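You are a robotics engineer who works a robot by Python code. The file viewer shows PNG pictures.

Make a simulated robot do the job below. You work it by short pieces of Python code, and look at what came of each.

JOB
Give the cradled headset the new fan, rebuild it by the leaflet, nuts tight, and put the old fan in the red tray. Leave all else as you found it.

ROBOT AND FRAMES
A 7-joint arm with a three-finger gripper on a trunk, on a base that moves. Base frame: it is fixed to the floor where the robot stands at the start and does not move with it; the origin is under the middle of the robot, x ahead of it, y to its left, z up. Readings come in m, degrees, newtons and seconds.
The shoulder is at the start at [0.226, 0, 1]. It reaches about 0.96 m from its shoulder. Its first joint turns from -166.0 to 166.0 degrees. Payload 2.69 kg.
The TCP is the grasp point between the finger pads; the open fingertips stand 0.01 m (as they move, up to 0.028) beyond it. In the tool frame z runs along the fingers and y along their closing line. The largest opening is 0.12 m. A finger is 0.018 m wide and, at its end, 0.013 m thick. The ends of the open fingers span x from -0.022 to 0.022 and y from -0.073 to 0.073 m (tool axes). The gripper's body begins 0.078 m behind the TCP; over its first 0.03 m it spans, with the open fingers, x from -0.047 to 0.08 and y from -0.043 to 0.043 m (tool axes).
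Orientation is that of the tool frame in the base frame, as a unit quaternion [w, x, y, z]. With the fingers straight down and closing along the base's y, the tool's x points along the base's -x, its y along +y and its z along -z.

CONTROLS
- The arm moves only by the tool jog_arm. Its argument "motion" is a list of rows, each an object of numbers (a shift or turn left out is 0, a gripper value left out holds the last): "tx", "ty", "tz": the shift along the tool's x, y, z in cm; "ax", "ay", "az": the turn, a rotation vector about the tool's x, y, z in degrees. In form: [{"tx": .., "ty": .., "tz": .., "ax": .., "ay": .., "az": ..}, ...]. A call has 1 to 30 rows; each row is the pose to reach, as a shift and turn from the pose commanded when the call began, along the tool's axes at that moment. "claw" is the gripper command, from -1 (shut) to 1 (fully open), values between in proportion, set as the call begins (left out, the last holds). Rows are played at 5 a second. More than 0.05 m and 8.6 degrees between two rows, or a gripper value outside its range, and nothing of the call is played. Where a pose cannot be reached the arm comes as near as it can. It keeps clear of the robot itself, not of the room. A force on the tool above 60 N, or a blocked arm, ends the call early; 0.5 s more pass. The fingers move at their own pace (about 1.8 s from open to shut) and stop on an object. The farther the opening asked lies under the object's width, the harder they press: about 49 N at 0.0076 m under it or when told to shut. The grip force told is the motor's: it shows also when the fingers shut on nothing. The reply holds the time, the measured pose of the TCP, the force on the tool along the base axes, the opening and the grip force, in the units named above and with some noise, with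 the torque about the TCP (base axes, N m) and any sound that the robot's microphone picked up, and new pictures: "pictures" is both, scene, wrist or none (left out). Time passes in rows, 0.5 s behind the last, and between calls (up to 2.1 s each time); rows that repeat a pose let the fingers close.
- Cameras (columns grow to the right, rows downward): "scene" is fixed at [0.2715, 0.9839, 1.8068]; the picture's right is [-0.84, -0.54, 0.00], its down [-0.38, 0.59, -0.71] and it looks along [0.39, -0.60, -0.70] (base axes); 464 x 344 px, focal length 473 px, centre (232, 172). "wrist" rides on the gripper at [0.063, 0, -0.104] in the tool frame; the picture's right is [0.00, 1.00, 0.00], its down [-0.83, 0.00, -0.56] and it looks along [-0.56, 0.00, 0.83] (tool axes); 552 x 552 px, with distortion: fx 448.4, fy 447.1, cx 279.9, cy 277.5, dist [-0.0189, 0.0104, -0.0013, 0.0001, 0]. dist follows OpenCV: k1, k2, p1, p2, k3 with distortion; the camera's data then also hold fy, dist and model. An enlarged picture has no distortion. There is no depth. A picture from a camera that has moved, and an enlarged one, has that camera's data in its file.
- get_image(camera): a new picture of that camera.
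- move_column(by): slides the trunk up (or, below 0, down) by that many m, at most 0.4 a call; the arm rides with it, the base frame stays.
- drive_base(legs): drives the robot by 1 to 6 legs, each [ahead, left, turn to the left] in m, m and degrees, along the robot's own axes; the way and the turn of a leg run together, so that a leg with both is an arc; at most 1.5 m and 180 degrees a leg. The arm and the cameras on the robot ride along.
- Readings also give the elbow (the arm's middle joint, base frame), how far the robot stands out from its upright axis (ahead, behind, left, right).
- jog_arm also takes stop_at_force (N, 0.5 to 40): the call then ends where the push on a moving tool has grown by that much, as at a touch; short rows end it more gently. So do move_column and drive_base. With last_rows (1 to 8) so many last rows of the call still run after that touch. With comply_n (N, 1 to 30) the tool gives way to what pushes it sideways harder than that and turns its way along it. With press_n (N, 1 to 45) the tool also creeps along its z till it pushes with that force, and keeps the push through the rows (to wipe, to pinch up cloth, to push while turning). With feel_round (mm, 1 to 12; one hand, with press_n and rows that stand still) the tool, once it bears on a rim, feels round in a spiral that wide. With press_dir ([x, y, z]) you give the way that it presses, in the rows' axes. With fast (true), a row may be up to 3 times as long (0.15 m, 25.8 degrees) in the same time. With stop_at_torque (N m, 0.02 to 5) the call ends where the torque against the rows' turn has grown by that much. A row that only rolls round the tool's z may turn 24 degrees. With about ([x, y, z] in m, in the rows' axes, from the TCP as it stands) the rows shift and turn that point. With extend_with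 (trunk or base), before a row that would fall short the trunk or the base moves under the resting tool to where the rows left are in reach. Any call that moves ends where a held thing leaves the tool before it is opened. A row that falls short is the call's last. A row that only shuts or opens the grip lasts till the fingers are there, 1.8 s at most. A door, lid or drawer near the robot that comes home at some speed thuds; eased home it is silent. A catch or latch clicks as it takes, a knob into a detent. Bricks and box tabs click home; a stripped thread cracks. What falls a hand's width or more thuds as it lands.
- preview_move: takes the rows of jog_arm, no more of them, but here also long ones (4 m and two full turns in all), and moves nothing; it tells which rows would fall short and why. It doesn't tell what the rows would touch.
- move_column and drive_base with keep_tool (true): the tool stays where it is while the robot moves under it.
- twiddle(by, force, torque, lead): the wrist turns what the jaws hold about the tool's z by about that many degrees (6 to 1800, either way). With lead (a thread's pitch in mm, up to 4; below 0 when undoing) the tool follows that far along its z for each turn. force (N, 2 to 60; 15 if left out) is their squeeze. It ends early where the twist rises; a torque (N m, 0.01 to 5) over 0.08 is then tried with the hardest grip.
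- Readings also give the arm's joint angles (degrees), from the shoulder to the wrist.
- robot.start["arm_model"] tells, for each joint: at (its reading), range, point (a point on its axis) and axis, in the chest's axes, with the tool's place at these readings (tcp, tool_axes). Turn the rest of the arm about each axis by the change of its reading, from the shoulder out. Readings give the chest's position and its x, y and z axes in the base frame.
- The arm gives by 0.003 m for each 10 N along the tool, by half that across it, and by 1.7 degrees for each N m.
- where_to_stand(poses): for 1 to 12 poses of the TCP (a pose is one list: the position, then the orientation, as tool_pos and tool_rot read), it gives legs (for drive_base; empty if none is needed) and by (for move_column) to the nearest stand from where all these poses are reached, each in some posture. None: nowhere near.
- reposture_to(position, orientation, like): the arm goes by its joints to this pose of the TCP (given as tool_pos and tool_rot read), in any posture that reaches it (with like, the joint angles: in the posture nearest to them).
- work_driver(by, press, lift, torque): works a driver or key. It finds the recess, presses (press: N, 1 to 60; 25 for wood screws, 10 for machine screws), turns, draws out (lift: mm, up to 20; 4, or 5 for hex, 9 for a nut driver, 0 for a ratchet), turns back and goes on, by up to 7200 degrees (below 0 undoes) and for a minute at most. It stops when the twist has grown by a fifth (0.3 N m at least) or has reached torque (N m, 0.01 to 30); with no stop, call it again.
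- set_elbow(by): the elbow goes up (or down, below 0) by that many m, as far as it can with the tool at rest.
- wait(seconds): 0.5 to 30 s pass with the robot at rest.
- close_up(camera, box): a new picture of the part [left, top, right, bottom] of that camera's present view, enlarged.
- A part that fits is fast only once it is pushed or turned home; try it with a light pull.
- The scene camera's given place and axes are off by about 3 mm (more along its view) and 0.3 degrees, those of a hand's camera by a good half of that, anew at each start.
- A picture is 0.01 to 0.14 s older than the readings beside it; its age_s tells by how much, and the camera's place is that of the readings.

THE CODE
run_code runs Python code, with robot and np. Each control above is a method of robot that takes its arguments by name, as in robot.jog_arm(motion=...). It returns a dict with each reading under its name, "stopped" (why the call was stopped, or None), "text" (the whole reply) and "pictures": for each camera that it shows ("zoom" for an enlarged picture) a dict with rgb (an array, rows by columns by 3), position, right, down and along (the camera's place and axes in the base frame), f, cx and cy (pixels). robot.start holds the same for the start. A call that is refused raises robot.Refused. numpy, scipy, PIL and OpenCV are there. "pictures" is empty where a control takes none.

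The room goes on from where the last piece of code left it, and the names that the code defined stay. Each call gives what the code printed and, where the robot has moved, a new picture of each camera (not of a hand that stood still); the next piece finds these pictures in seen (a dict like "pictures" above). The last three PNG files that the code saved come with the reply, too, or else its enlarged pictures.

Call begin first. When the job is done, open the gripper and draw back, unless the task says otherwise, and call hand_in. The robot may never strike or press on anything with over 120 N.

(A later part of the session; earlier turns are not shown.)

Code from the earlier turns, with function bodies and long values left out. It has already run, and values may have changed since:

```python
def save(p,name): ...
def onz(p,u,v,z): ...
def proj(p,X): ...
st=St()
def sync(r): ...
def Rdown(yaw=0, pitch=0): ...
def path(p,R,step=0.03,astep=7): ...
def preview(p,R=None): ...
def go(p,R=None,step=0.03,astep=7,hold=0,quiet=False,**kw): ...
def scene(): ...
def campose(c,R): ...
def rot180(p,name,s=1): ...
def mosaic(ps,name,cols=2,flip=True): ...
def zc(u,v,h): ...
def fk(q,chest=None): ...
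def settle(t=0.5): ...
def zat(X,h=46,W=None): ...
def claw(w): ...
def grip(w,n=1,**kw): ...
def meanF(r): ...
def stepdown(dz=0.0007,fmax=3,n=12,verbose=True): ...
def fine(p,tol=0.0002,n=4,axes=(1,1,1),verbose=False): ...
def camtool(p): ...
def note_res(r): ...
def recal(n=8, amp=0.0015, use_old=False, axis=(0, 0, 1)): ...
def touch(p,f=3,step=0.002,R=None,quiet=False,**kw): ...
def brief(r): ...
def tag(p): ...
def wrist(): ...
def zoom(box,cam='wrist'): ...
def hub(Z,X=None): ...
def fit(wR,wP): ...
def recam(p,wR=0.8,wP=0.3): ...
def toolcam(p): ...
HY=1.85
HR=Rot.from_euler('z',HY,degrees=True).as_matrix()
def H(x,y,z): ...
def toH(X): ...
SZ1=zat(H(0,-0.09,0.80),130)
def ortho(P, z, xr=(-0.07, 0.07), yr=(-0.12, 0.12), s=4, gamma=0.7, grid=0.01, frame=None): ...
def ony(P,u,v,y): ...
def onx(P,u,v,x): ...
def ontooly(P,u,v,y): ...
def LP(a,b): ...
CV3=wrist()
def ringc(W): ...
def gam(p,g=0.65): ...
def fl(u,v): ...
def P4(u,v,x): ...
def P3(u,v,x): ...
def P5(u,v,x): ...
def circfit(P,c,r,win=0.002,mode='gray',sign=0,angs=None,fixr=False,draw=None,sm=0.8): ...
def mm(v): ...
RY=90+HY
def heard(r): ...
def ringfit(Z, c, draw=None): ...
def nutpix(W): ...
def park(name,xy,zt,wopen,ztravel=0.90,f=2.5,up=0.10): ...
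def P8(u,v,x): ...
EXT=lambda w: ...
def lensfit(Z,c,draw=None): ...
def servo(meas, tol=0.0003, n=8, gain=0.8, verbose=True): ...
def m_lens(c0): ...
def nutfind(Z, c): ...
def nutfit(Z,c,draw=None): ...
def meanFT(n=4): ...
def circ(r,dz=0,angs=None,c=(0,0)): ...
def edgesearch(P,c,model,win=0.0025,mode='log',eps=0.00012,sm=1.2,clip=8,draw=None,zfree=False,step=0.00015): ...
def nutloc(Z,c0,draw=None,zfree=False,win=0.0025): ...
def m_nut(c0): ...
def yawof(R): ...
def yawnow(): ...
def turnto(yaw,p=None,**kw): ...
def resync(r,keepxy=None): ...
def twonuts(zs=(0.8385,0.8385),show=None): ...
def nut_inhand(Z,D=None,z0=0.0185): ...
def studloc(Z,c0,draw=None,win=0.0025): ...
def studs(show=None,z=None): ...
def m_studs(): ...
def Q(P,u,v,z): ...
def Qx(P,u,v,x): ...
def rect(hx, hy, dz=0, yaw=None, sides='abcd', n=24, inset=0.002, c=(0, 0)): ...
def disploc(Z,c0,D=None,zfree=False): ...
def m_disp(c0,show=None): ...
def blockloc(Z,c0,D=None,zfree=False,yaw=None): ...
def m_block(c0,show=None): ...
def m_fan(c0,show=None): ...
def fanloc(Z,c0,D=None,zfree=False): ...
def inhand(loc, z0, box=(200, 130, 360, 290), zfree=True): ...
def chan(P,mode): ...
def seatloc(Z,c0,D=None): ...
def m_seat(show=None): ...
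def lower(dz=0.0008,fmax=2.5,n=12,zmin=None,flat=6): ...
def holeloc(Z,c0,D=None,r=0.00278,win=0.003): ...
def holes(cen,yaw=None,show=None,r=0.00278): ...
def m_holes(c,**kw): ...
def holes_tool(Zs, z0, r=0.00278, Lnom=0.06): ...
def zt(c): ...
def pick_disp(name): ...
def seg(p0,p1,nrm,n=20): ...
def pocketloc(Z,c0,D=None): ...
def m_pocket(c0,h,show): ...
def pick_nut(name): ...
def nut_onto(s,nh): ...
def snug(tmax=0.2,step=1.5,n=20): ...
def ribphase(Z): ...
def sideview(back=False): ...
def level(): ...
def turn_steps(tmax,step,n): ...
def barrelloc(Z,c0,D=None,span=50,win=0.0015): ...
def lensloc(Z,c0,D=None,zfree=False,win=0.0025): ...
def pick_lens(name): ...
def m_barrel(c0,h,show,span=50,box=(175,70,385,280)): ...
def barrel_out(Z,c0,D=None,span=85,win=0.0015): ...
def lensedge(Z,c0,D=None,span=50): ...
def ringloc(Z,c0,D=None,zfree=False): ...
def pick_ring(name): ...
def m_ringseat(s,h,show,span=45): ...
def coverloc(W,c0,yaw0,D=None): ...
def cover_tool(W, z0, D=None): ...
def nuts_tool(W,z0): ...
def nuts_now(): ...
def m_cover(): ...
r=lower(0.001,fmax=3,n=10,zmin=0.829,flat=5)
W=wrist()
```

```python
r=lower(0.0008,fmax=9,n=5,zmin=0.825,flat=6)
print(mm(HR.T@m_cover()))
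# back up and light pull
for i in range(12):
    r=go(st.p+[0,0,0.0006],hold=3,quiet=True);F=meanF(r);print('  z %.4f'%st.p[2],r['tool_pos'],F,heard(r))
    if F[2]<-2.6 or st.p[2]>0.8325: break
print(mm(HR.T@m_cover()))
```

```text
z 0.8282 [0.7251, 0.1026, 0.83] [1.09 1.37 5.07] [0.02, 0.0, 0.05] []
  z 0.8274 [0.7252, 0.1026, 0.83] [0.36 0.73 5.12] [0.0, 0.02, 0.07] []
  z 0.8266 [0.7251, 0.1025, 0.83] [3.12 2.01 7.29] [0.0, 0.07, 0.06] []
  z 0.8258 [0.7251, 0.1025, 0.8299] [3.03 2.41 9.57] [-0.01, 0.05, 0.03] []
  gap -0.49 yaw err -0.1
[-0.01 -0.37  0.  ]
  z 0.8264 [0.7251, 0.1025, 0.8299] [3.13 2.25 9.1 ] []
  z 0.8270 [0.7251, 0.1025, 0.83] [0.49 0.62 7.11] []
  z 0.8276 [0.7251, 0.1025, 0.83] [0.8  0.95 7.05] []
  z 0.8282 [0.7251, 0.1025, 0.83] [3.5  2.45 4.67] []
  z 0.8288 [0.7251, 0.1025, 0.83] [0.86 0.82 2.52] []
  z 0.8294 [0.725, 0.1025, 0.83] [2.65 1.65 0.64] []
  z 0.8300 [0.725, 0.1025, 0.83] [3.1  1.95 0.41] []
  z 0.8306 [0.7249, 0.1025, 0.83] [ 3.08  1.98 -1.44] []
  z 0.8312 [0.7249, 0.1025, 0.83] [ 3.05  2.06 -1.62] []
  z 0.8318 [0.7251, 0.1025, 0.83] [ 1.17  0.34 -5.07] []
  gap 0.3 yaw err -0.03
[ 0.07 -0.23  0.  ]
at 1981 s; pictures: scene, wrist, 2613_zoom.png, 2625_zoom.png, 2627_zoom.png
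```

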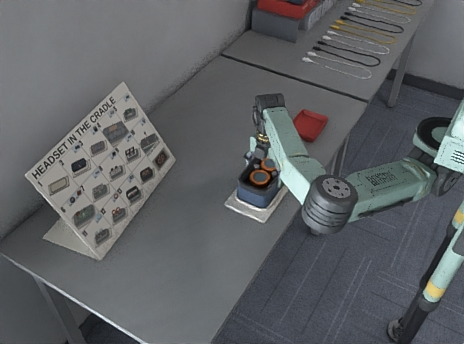

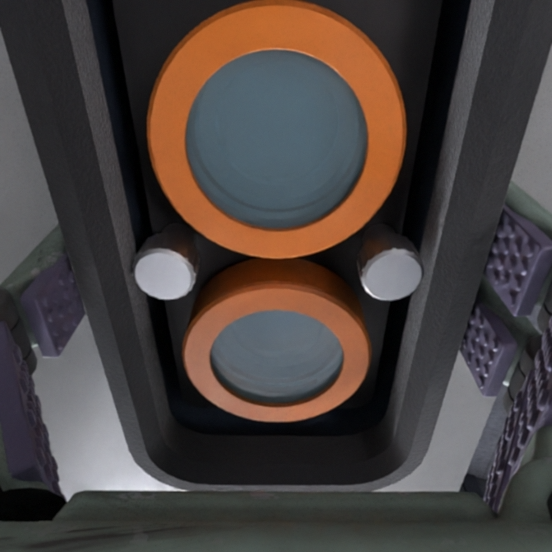

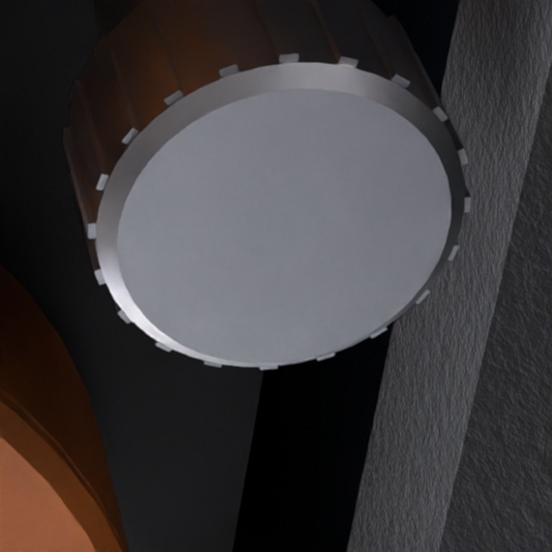

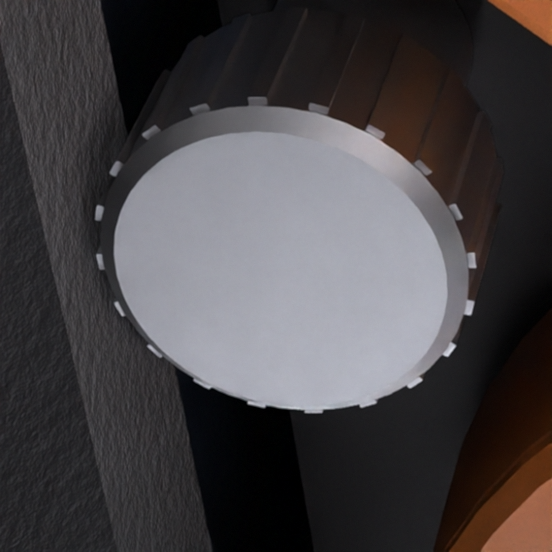

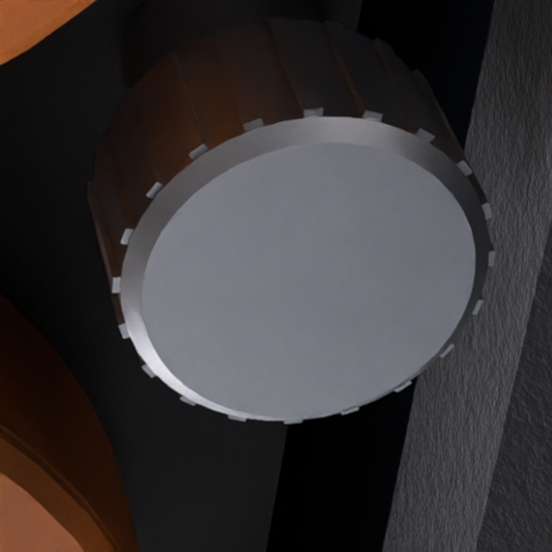

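```python
r=go([st.p[0]+0.0004,st.p[1]+0.0006,0.8288],hold=3);
r=grip(0.12,2);brief(r)
r=go(st.p+[0,0,0.03],step=0.007)
r=go([st.p[0],st.p[1],0.93])
R=Rdown(90+HY,35);p=campose(H(0,-0.28,0.905),R);print(p)
```

```text
t 1981.5 cmd [0.7245 0.1015 0.8288] pos [0.7252, 0.1025, 0.83] F [0.0, 0.6, 1.8] T [-0.01, -0.02, 0.07] w 0.1 g 41.4 stop  ['mean force: [-0.01, 0.04, 2.47]']
t 1982.5 cmd [0.7245 0.1015 0.8288] pos [0.7246, 0.1006, 0.8288] F [-0.7, 0.1, -0.6] T [0.03, -0.02, -0.01] w 0.1199 g 0.0 stop  ['mean force: [-0.02, 0.04, 0.94]']
t 1983.9 cmd [0.7245 0.1015 0.8588] pos [0.7241, 0.1021, 0.8583] F [0.0, 0.5, 0.1] T [-0.02, 0.03, 0.01] w 0.1199 g 0.1 stop  []
t 1985.0 cmd [0.7245 0.1015 0.93  ] pos [0.7256, 0.101, 0.93] F [-0.4, -0.9, -1.1] T [0.0, -0.04, 0.03] w 0.1199 g 0.1 stop  []
[ 0.7312 -0.0671  0.8559]
at 1985 s; pictures: scene, wrist
```

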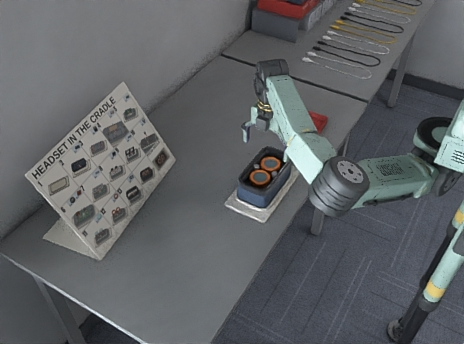

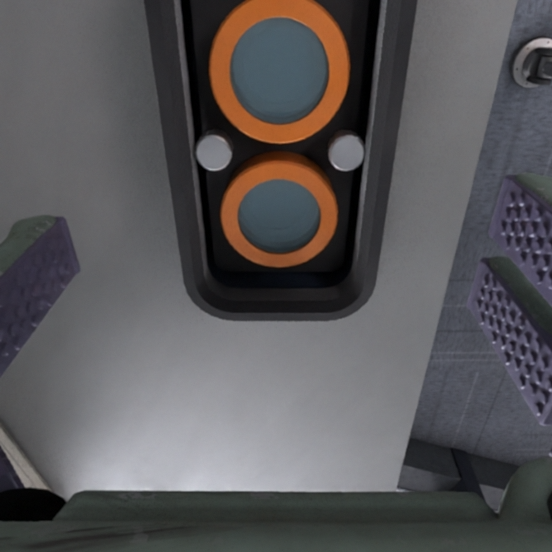

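```python
R=Rdown(90+HY,35);p=campose(H(0,-0.28,0.905),R)
go([p[0],p[1],0.94],R,quiet=True)
r=go(p,R,hold=2)
Z=zat(H(0,-0.09,0.80),130);SZ2=Z
mosaic([SZ1,SZ2],'a.png',2,True)
```

```text
t 1987.8 cmd [ 0.7312 -0.0671  0.8559] pos [0.7318, -0.0671, 0.8567] F [0.3, -0.4, 0.3] T [0.0, -0.04, -0.02] w 0.1199 g 0.1 stop  ['mean force: [0.37, -0.21, -0.23]']
at 1988 s; pictures: scene, wrist, a.png
```

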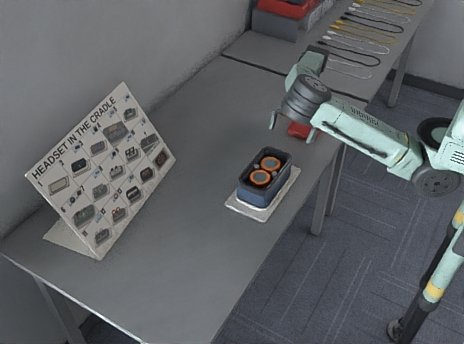

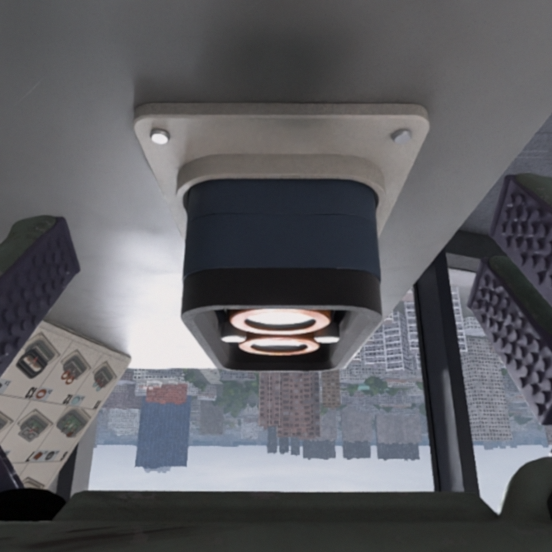

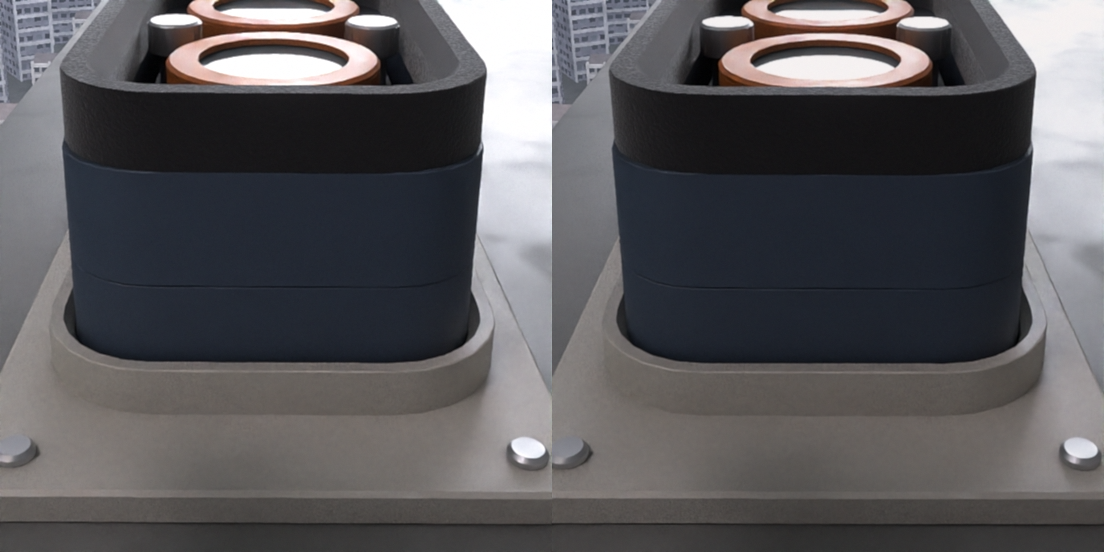

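```python
go([p[0],p[1],0.94],quiet=True)
r=go([0.79,-0.20,0.96],Rdown(RY),hold=2)
TV=wrist()
for nm,X in [('tray',[0.742,-0.224,0.765]),('fan',[0.85,-0.255,0.77])]: print(nm,proj(TV,np.array(X)))
```

```text
t 1990.2 cmd [ 0.79 -0.2   0.96] pos [0.7889, -0.1998, 0.9606] F [-0.1, 0.1, -0.1] T [-0.04, -0.03, 0.0] w 0.1199 g 0.0 stop  ['mean force: [0.98, -0.45, 0.01]']
tray [358.3449  62.9184]
fan [175.5007  -3.7551]
at 1990 s; pictures: scene, wrist
```

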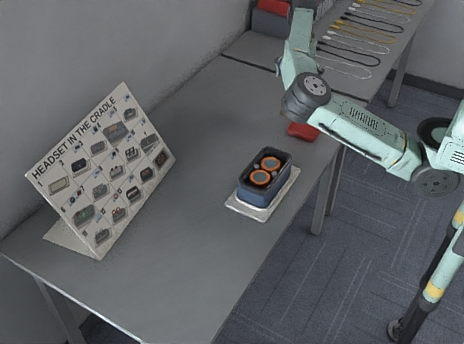

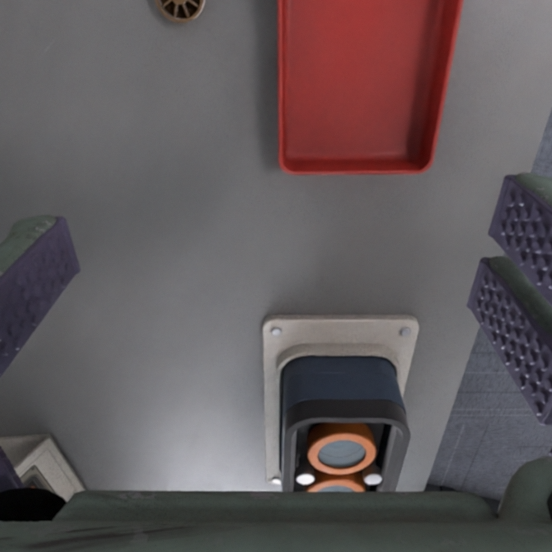

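```python
r=go([0.79,-0.30,0.94],hold=2)
TV2=wrist()
fr=lambda x,y,z: np.array([0.742+x,-0.224+y,z])
A=ortho(TV,0.778,(-0.07,0.13),(-0.10,0.10),s=3,frame=fr);B=ortho(TV2,0.778,(-0.07,0.13),(-0.10,0.10),s=3,frame=fr)
mosaic([A,B],'a.png',2,False)
```

```text
t 1991.6 cmd [ 0.79 -0.3   0.94] pos [0.7899, -0.2997, 0.9406] F [0.8, -0.1, 0.0] T [0.0, 0.0, 0.01] w 0.1199 g 0.1 stop  ['mean force: [0.29, -0.33, -0.04]']
at 1992 s; pictures: scene, wrist, a.png
```

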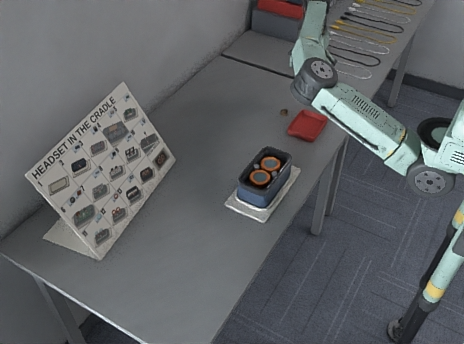

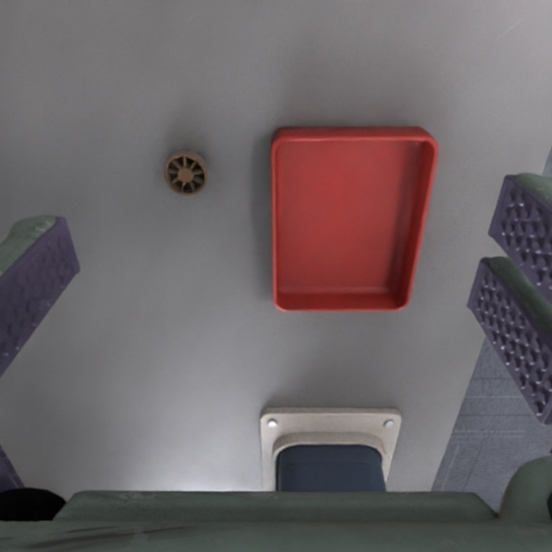

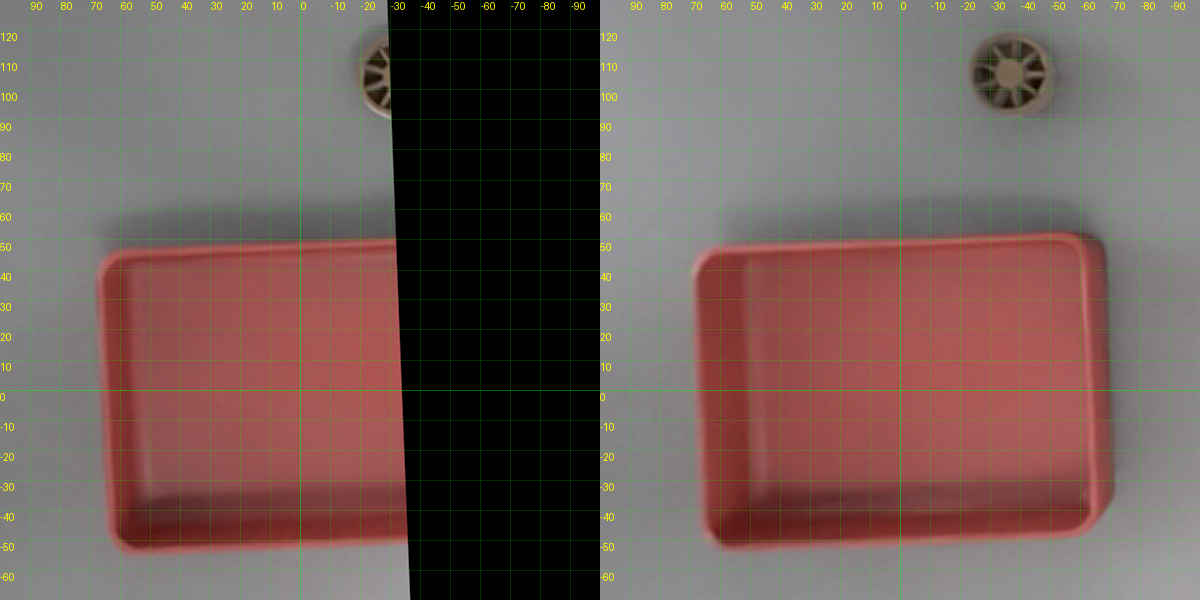

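```python
r=grip(0.038,2)
go([0.85,-0.255,0.87],quiet=True)
go([0.85,-0.255,0.815],step=0.02,hold=2)
c0=np.array([0.85,-0.255,0.770]);sh=[]
print(servo(m_fan(c0,sh),0.0005,n=4))
r=touch([st.p[0],st.p[1],0.7925],3,0.002)
go(st.p,hold=2)
print(servo(m_fan(c0,sh),0.0005,n=3,gain=0.6))
mosaic([sh[-1],wrist()],'a.png',2,False)
```

```text
t 1995.4 cmd [ 0.85  -0.255  0.815] pos [0.8493, -0.2561, 0.8145] F [0.1, 0.4, -0.3] T [-0.01, -0.01, -0.03] w 0.0376 g 0.0 stop  ['mean force: [0.02, 0.07, -0.36]']
Traceback (most recent call last):
  File "code132", line 5, in <module>
    print(servo(m_fan(c0,sh),0.0005,n=4))
          ~~~~~^^^^^^^^^^^^^^^^^^^^^^^^^
  File "code48", line 5, in servo
    d=np.array(meas(),float)
               ~~~~^^
  File "code77", line 16, in f
    if q<0.35: raise Exception('bad fit %s'%q)
               ^^^^^^^^^^^^^^^^^^^^^^^^^^^^^^^
Exception: bad fit 0.04979907348752022
at 1995 s; pictures: scene, wrist, 2650_zoom.png
```

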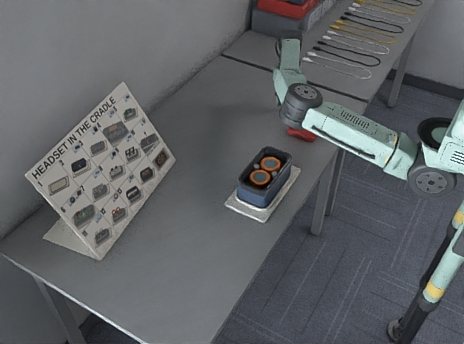

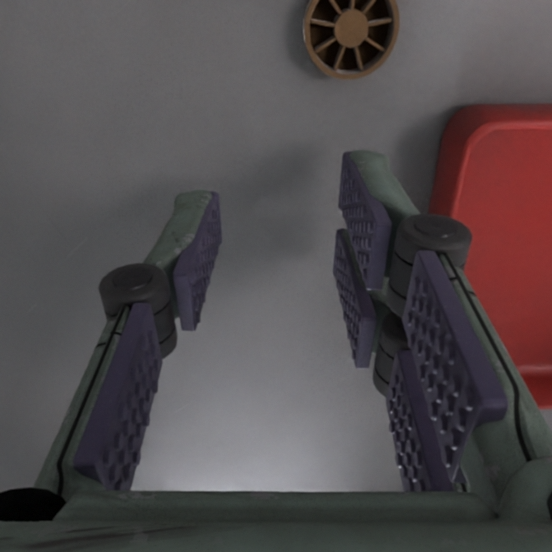

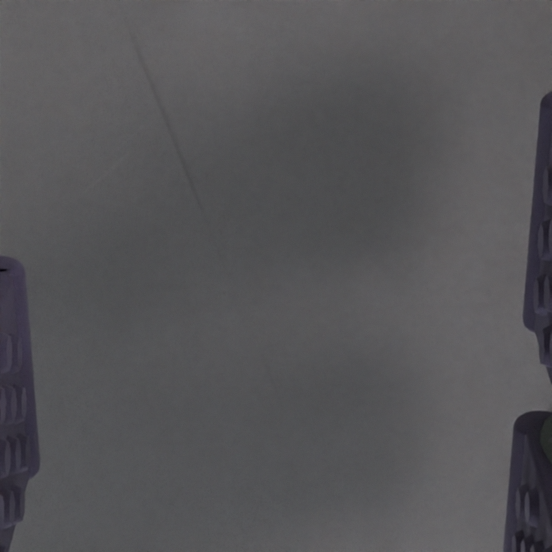

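```python
print(st.last['text'])
W=wrist();print('fan now',onz(W,351,28,0.770))
r=go([0.85,-0.255,0.87],quiet=True);print(heard(r))
r=go([0.79,-0.30,0.94],hold=2)
TV3=wrist()
mosaic([TV2,TV3],'a.png',2,False)
```

```text
time: 1995.4
tool_pos: [0.8493, -0.2561, 0.8145]
tool_rot: [0.0, 0.717, -0.697, 0.0]
contact_force: [0.1, 0.4, -0.3]
mean force: [0.02, 0.07, -0.36]
wrist_torque: [-0.01, -0.01, -0.03]
width: 0.0376
grip_force: 0.0
joint angles: [-11.5, 101.2, 96.3, 76.2, 77.6, 86.6, 24.4]
elbow: [0.6562, 0.0542, 1.0618]
joints allow a turn about the tool's z of: [140.0, -210.0]
trunk travel left (down, up): [-0.575, 0.039]
robot x, y, heading: [0.0813, 0.0179, -0.0]
stands out: [0.818, 0.306, 0.306, 0.359]
chest position: [0.2065, 0.0174, 0.9964]
chest axes: [[1.0, -0.0009, 0.0002], [0.0009, 1.0, 0.0], [-0.0002, 0.0, 1.0]]
fan now [ 0.8304 -0.3091  0.77  ]
[]
t 1997.6 cmd [ 0.79 -0.3   0.94] pos [0.7896, -0.2994, 0.9417] F [-0.6, -0.3, 0.1] T [-0.02, 0.02, 0.0] w 0.0376 g 0.0 stop  ['mean force: [-0.03, 0.51, 0.32]']
at 1998 s; pictures: scene, wrist, a.png
```

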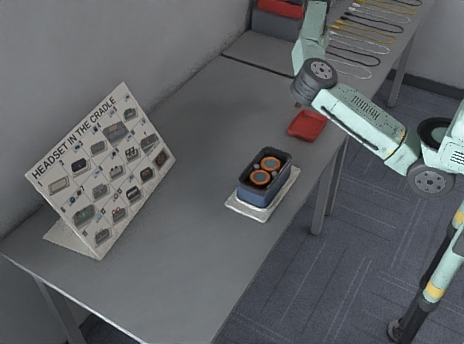

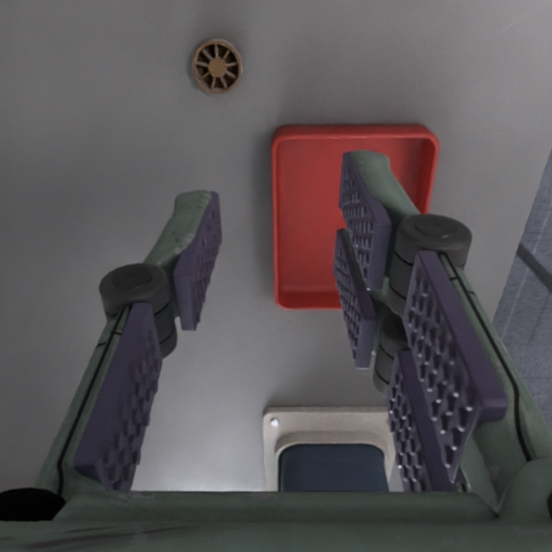

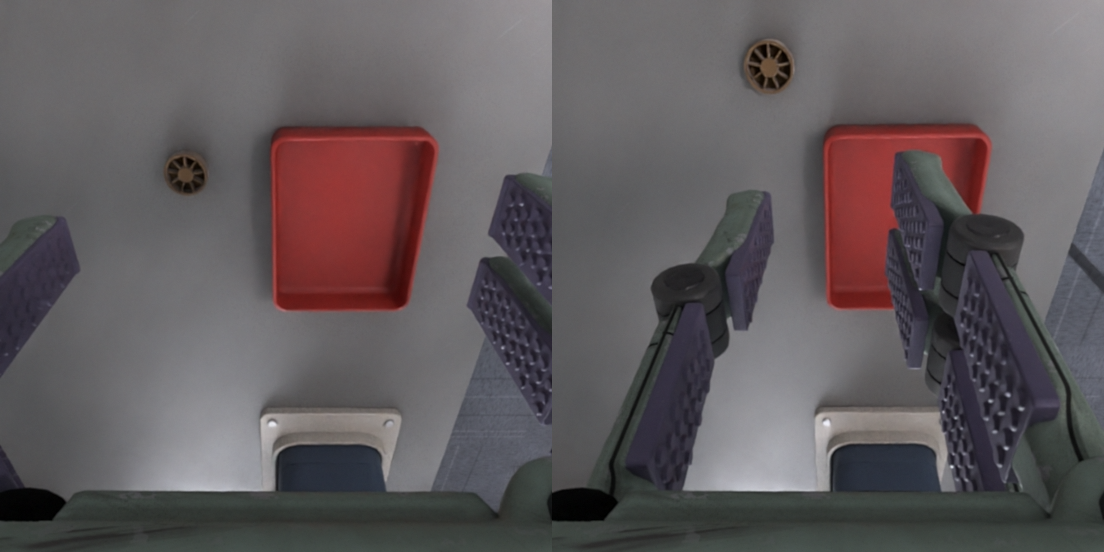

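```python
c0=onz(TV3,217,67,0.770);print(c0)
go([c0[0],c0[1],0.87],step=0.02,hold=2)
sh=[];print(mm(m_fan(c0,sh)()))
go([c0[0],c0[1],0.835],step=0.01,hold=2)
print(mm(m_fan(c0,sh)()))
r=touch([c0[0],c0[1],0.812],3,0.004);go(st.p,hold=2)
print(servo(m_fan(c0,sh),0.0005,n=4))
mosaic([sh[-1],wrist()],'a.png',2,False)
```

```text
[ 0.826  -0.3217  0.77  ]
t 1999.1 cmd [ 0.826  -0.3217  0.87  ] pos [0.8261, -0.3217, 0.8698] F [0.1, 0.2, 0.0] T [0.01, -0.02, -0.01] w 0.0376 g 0.0 stop  ['mean force: [0.19, -0.45, -0.07]']
[0.72 2.   0.  ]
t 2000.4 cmd [ 0.826  -0.3217  0.835 ] pos [0.8256, -0.3216, 0.8338] F [-0.7, -0.2, -0.3] T [-0.01, -0.05, 0.0] w 0.0376 g 0.1 stop  ['mean force: [-0.04, -0.26, 0.04]']
[0.43 1.83 0.  ]
t 2002.1 cmd [ 0.826  -0.3217  0.812 ] pos [0.826, -0.3219, 0.813] F [-1.8, 1.2, 0.1] T [0.02, -0.02, 0.01] w 0.0376 g 0.1 stop  []
t 2002.8 cmd [ 0.826  -0.3217  0.812 ] pos [0.8261, -0.3219, 0.813] F [-0.7, 0.0, -0.5] T [0.01, -0.04, 0.02] w 0.0376 g 0.0 stop  ['mean force: [-0.38, -0.18, 0.36]']
  servo [0.26 1.39 0.  ]
  servo [-0.1   0.23  0.  ]
True
at 2004 s; pictures: scene, wrist, a.png
```

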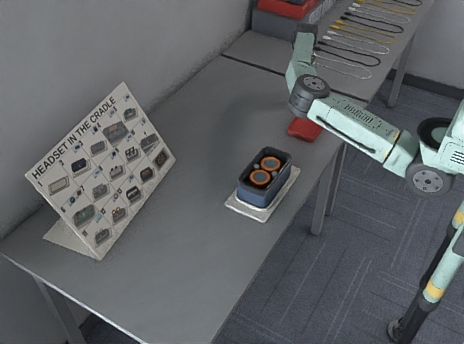

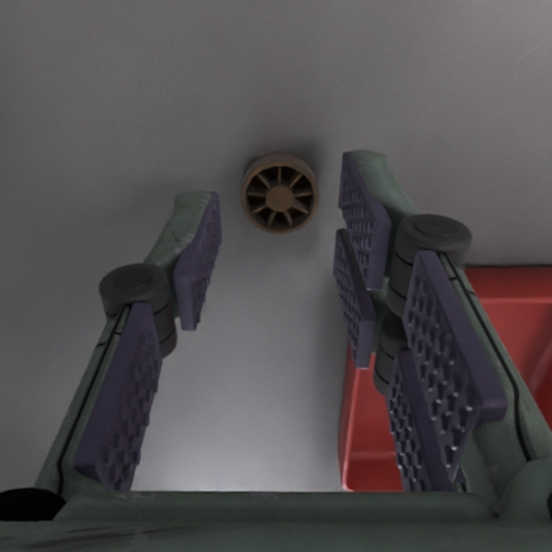

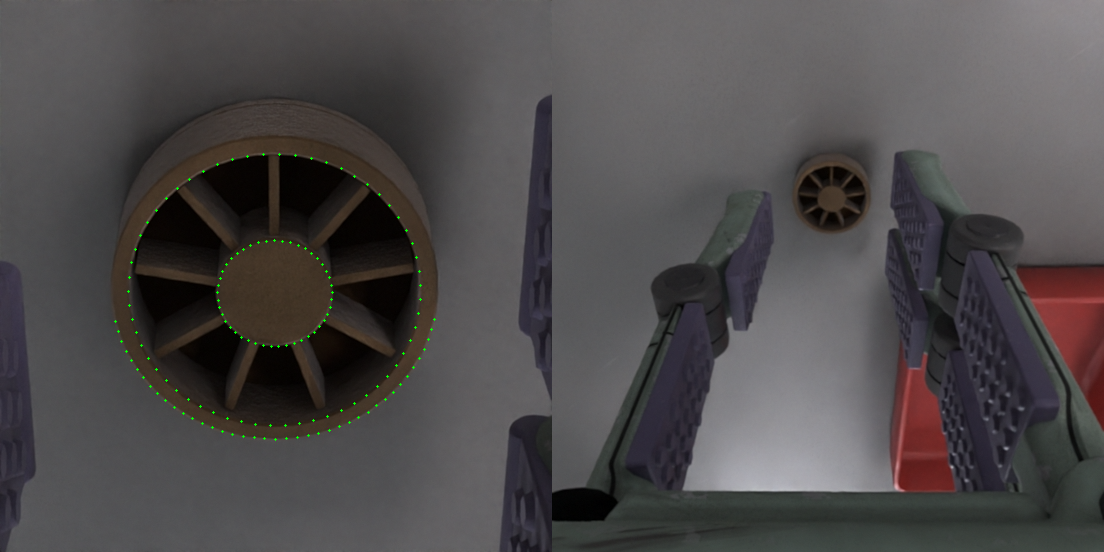

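```python
r=touch([st.p[0],st.p[1],0.7925],3,0.002)
if not r['stopped']:
    go(st.p,hold=2,quiet=True)
    c0=np.array([st.p[0],st.p[1],0.770])
    print(servo(m_fan(c0,sh),0.0006,n=3,gain=0.6))
    r=grip(0.033,2);r=grip(0.0235,4);brief(r)
    G0=wrist()
    r=go(st.p+[0,0,0.015],step=0.004,hold=1)
    r=go([st.p[0],st.p[1],0.85],step=0.015,hold=1)
    G1=wrist();mosaic([G0,G1],'a.png',2,False)
```

```text
t 2005.9 cmd [ 0.8262 -0.3203  0.7925] pos [0.8256, -0.3199, 0.7933] F [0.1, -0.6, 0.8] T [-0.02, 0.0, -0.02] w 0.0376 g 0.0 stop  []
  servo [ 0.44 -0.05  0.  ]
True
t 2008.6 cmd [ 0.8262 -0.3203  0.7925] pos [0.8255, -0.3199, 0.7931] F [-0.5, 0.4, -0.8] T [-0.03, 0.0, 0.0] w 0.0268 g 18.1 stop  ['mean force: [0.0, -0.17, -0.22]']
t 2009.8 cmd [ 0.8262 -0.3203  0.8075] pos [0.8272, -0.3203, 0.8085] F [-0.2, 0.1, -0.1] T [0.01, 0.03, 0.01] w 0.0268 g 17.8 stop  []
t 2010.7 cmd [ 0.8262 -0.3203  0.85  ] pos [0.8271, -0.3201, 0.8508] F [-0.1, -0.1, 0.1] T [0.03, 0.0, -0.02] w 0.0268 g 17.9 stop  []
at 2011 s; pictures: scene, wrist, a.png
```

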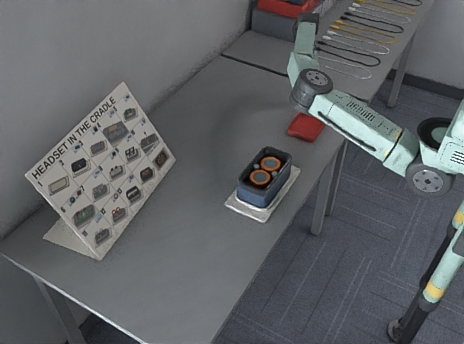

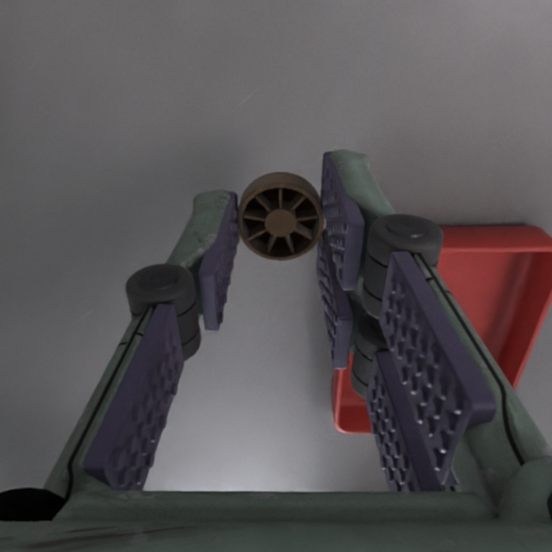

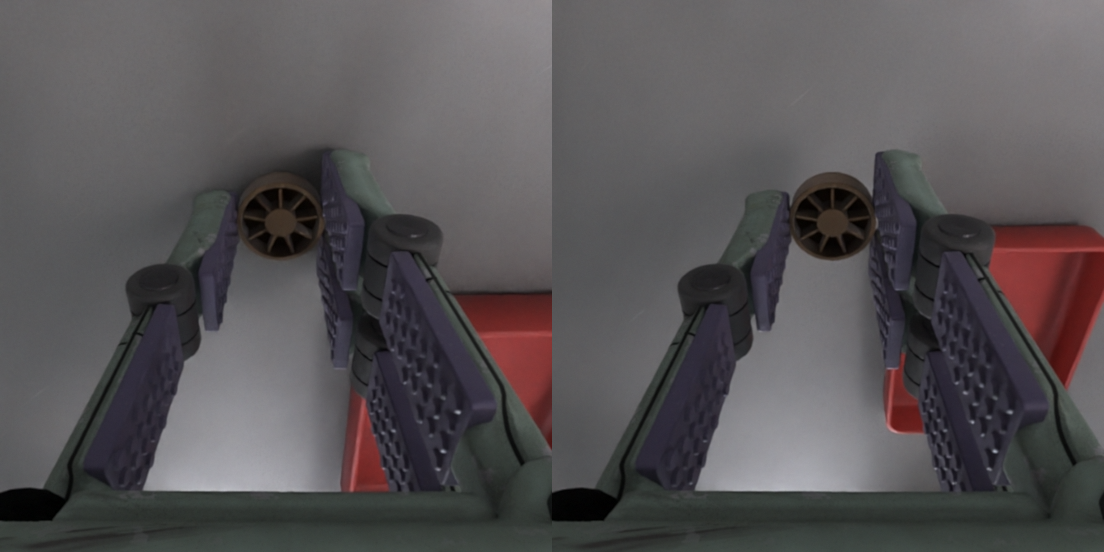

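```python
r=go([0.742,-0.222,0.85],step=0.015,hold=1)
G2=wrist()
r=touch([0.742,-0.222,0.806],2.5,0.004)
if not r['stopped']:
    r=touch([0.742,-0.222,0.789],2.5,0.0007)
    r=settle();print(meanF(r),r['tool_pos'])
mosaic([G2,wrist()],'a.png',2,False)
```

```text
t 2013.0 cmd [ 0.742 -0.222  0.85 ] pos [0.7423, -0.2225, 0.8495] F [0.3, -0.7, 0.1] T [0.03, -0.01, -0.02] w 0.0268 g 17.8 stop  []
t 2015.6 cmd [ 0.742 -0.222  0.806] pos [0.7412, -0.2213, 0.8062] F [-1.1, -0.7, -0.7] T [0.02, -0.01, 0.02] w 0.0268 g 17.5 stop  []
t 2019.5 cmd [ 0.742  -0.222   0.7975] pos [0.7421, -0.2217, 0.7975] F [-0.6, -1.5, -0.2] T [0.0, 0.01, 0.02] w 0.0268 g 18.1 stop stopped in row 17: the force on the tool changed by as much as was ask []
[0.03 0.06 0.39] [0.7421, -0.2217, 0.7975]
at 2020 s; pictures: scene, wrist, a.png
```

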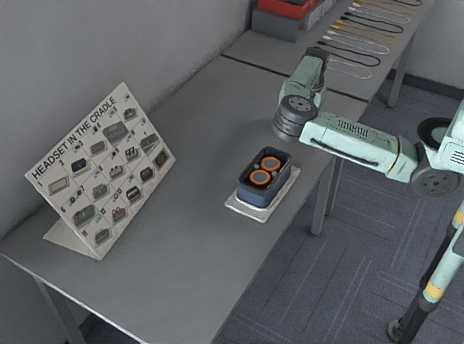

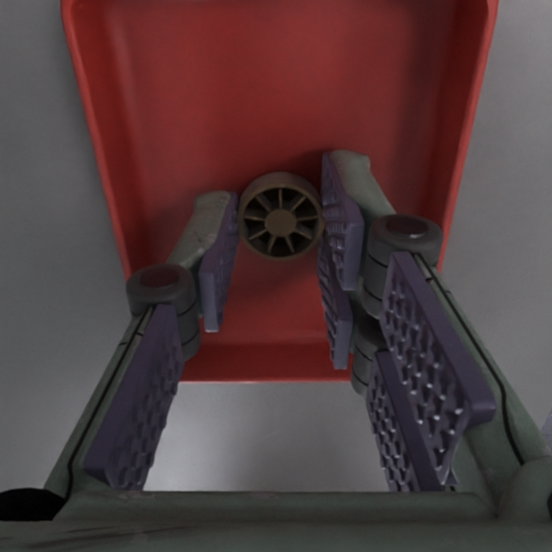

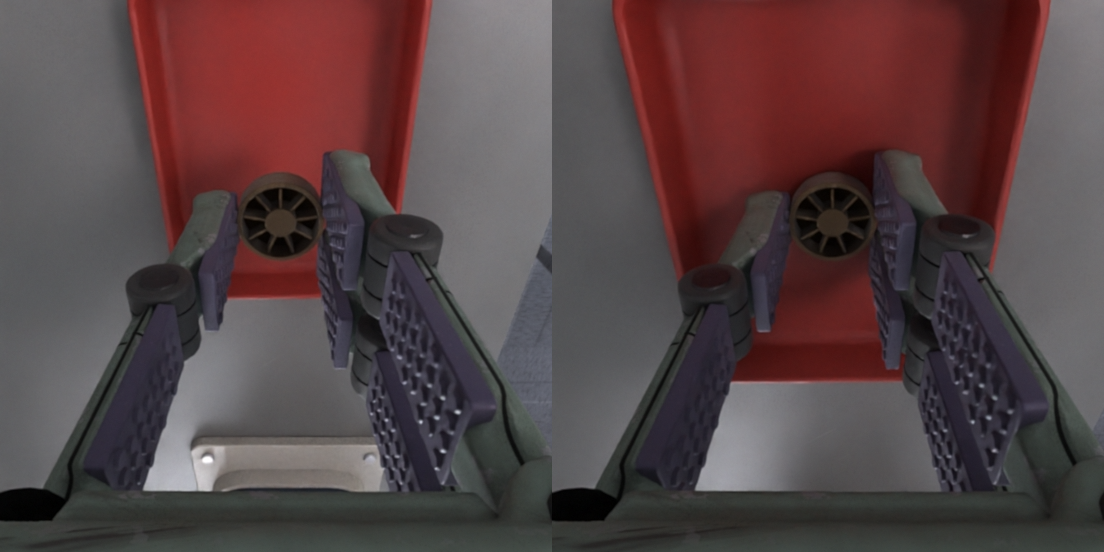

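```python
r=lower(0.0005,fmax=0.8,n=4)
r=grip(0.038,3);brief(r)
r=go(st.p+[0,0,0.025],step=0.006,hold=1)
r=go([st.p[0],st.p[1],0.90],step=0.02,hold=1)
r=grip(0.12,2)
r=go([0.79,-0.30,0.94],hold=2)
TV4=wrist();mosaic([TV2,TV4],'a.png',2,False)
```

```text
z 0.7970 [0.7421, -0.2218, 0.7974] [-0.38 -0.07  2.34] [-0.01, 0.03, 0.0] []
t 2021.9 cmd [ 0.742 -0.222  0.797] pos [0.7418, -0.2227, 0.7955] F [-0.9, -0.3, -0.1] T [-0.01, 0.03, 0.01] w 0.0381 g 0.0 stop  ['mean force: [0.1, 0.08, 0.64]']
t 2023.2 cmd [ 0.742 -0.222  0.822] pos [0.7428, -0.2214, 0.8212] F [-0.1, -0.4, -0.1] T [-0.01, 0.03, -0.01] w 0.0381 g 0.0 stop  []
t 2024.4 cmd [ 0.742 -0.222  0.9  ] pos [0.743, -0.222, 0.8998] F [0.1, 0.3, 0.3] T [0.02, -0.01, -0.01] w 0.0381 g 0.0 stop  []
t 2027.4 cmd [ 0.79 -0.3   0.94] pos [0.79, -0.2999, 0.941] F [0.1, -0.3, 0.0] T [-0.04, -0.02, -0.01] w 0.1194 g 0.1 stop  ['mean force: [0.43, -0.15, 0.55]']
at 2027 s; pictures: scene, wrist, a.png
```

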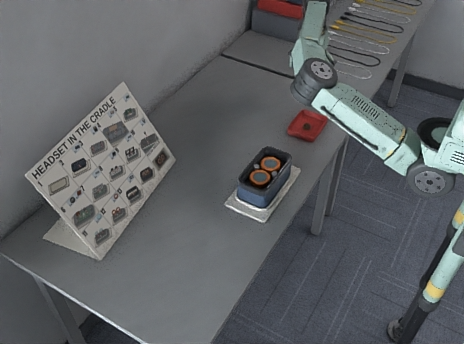

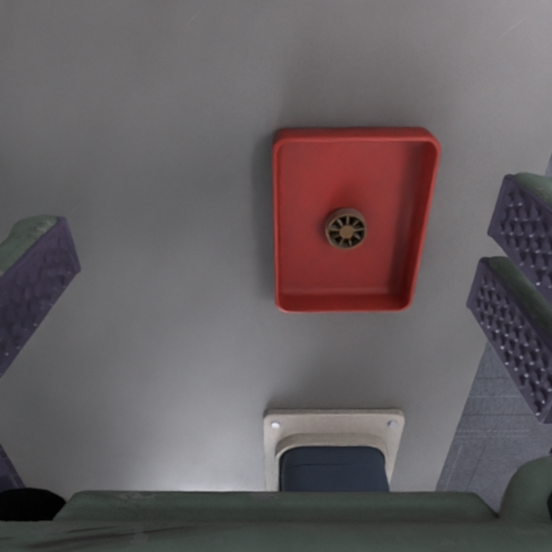

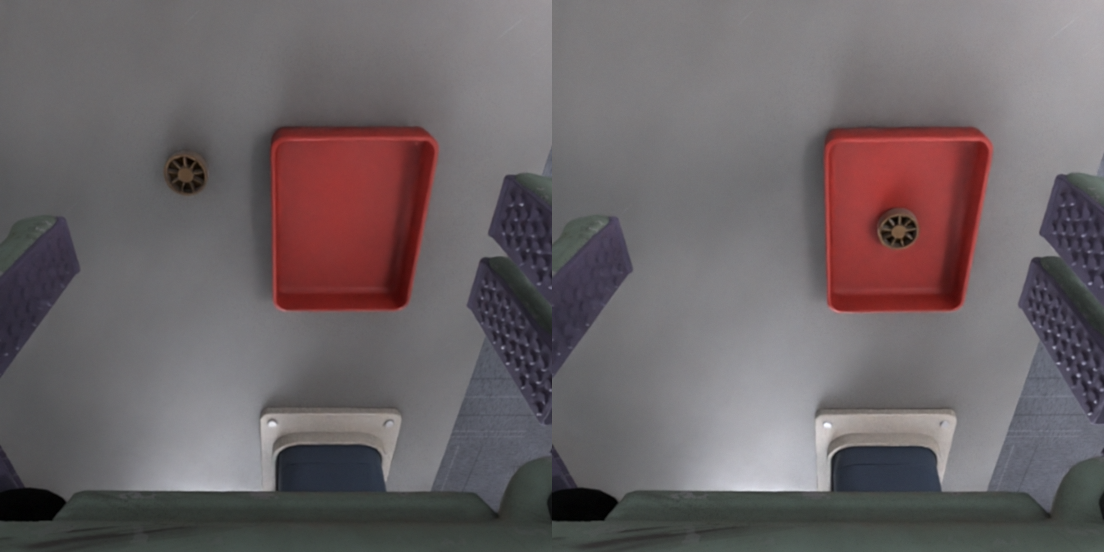

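```python
r=go([0.73,-0.05,1.02],hold=2)
TOP=zat(H(0,0,0.84),200)
r=go([0.66,-0.20,1.10],hold=2)
r=robot.wait(seconds=8);print(heard(r))
S=robot.get_image(camera='scene')['pictures']['scene']
mosaic([robot.start['pictures']['scene'],S],'a.png',2,False)
L=robot.close_up(camera='scene',box=[15,75,195,265])['pictures']['zoom']
T=robot.close_up(camera='scene',box=[210,90,350,230])['pictures']['zoom']
mosaic([L,T],'b.png',2,False)
mosaic([TOP],'c.png',1,True)
```

```text
t 2029.7 cmd [ 0.73 -0.05  1.02] pos [0.7299, -0.0481, 1.0184] F [0.0, -0.7, -0.5] T [0.04, 0.02, -0.03] w 0.1194 g 0.0 stop  ['mean force: [-0.32, 0.76, 0.35]']
t 2031.7 cmd [ 0.66 -0.2   1.1 ] pos [0.6603, -0.1982, 1.098] F [-0.2, -0.2, 0.3] T [0.03, 0.02, 0.02] w 0.1194 g 0.1 stop  ['mean force: [-0.05, -0.06, 0.32]']
[]
at 2040 s; pictures: scene, wrist, a.png, b.png, c.png
```

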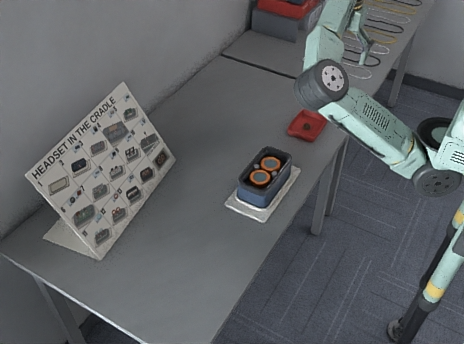

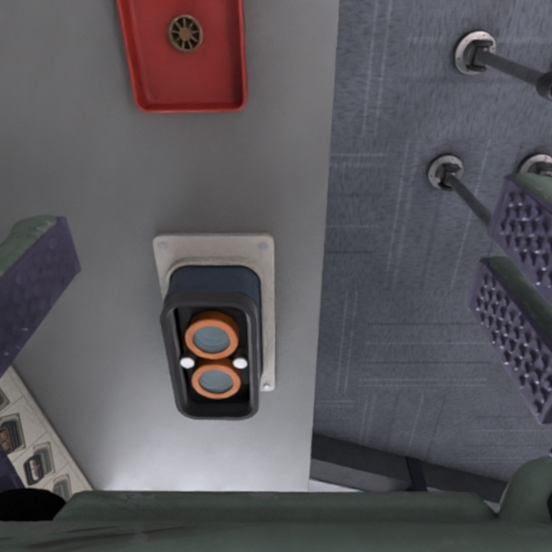

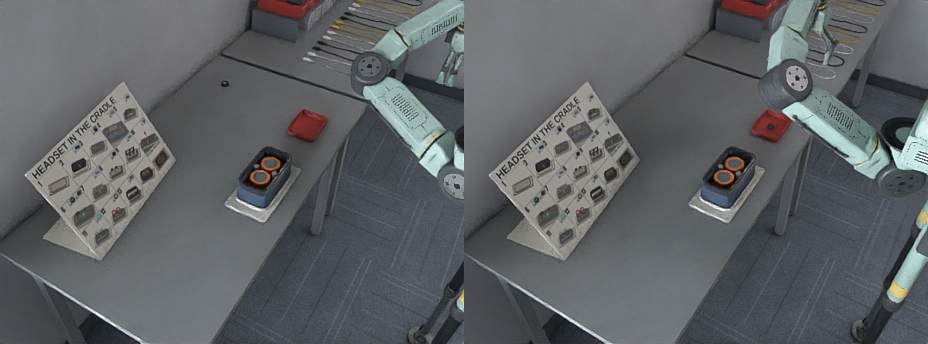

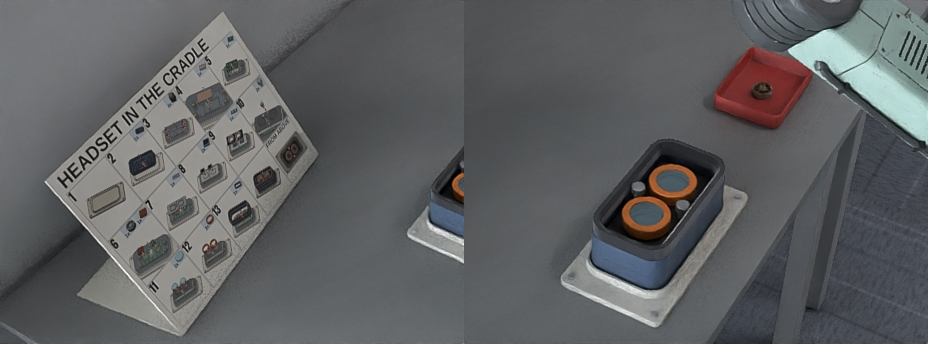

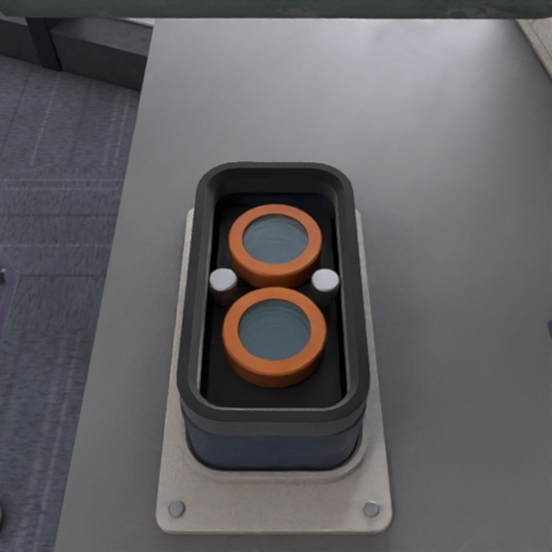

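Request:
hand_in()

```text
Handed in.
```

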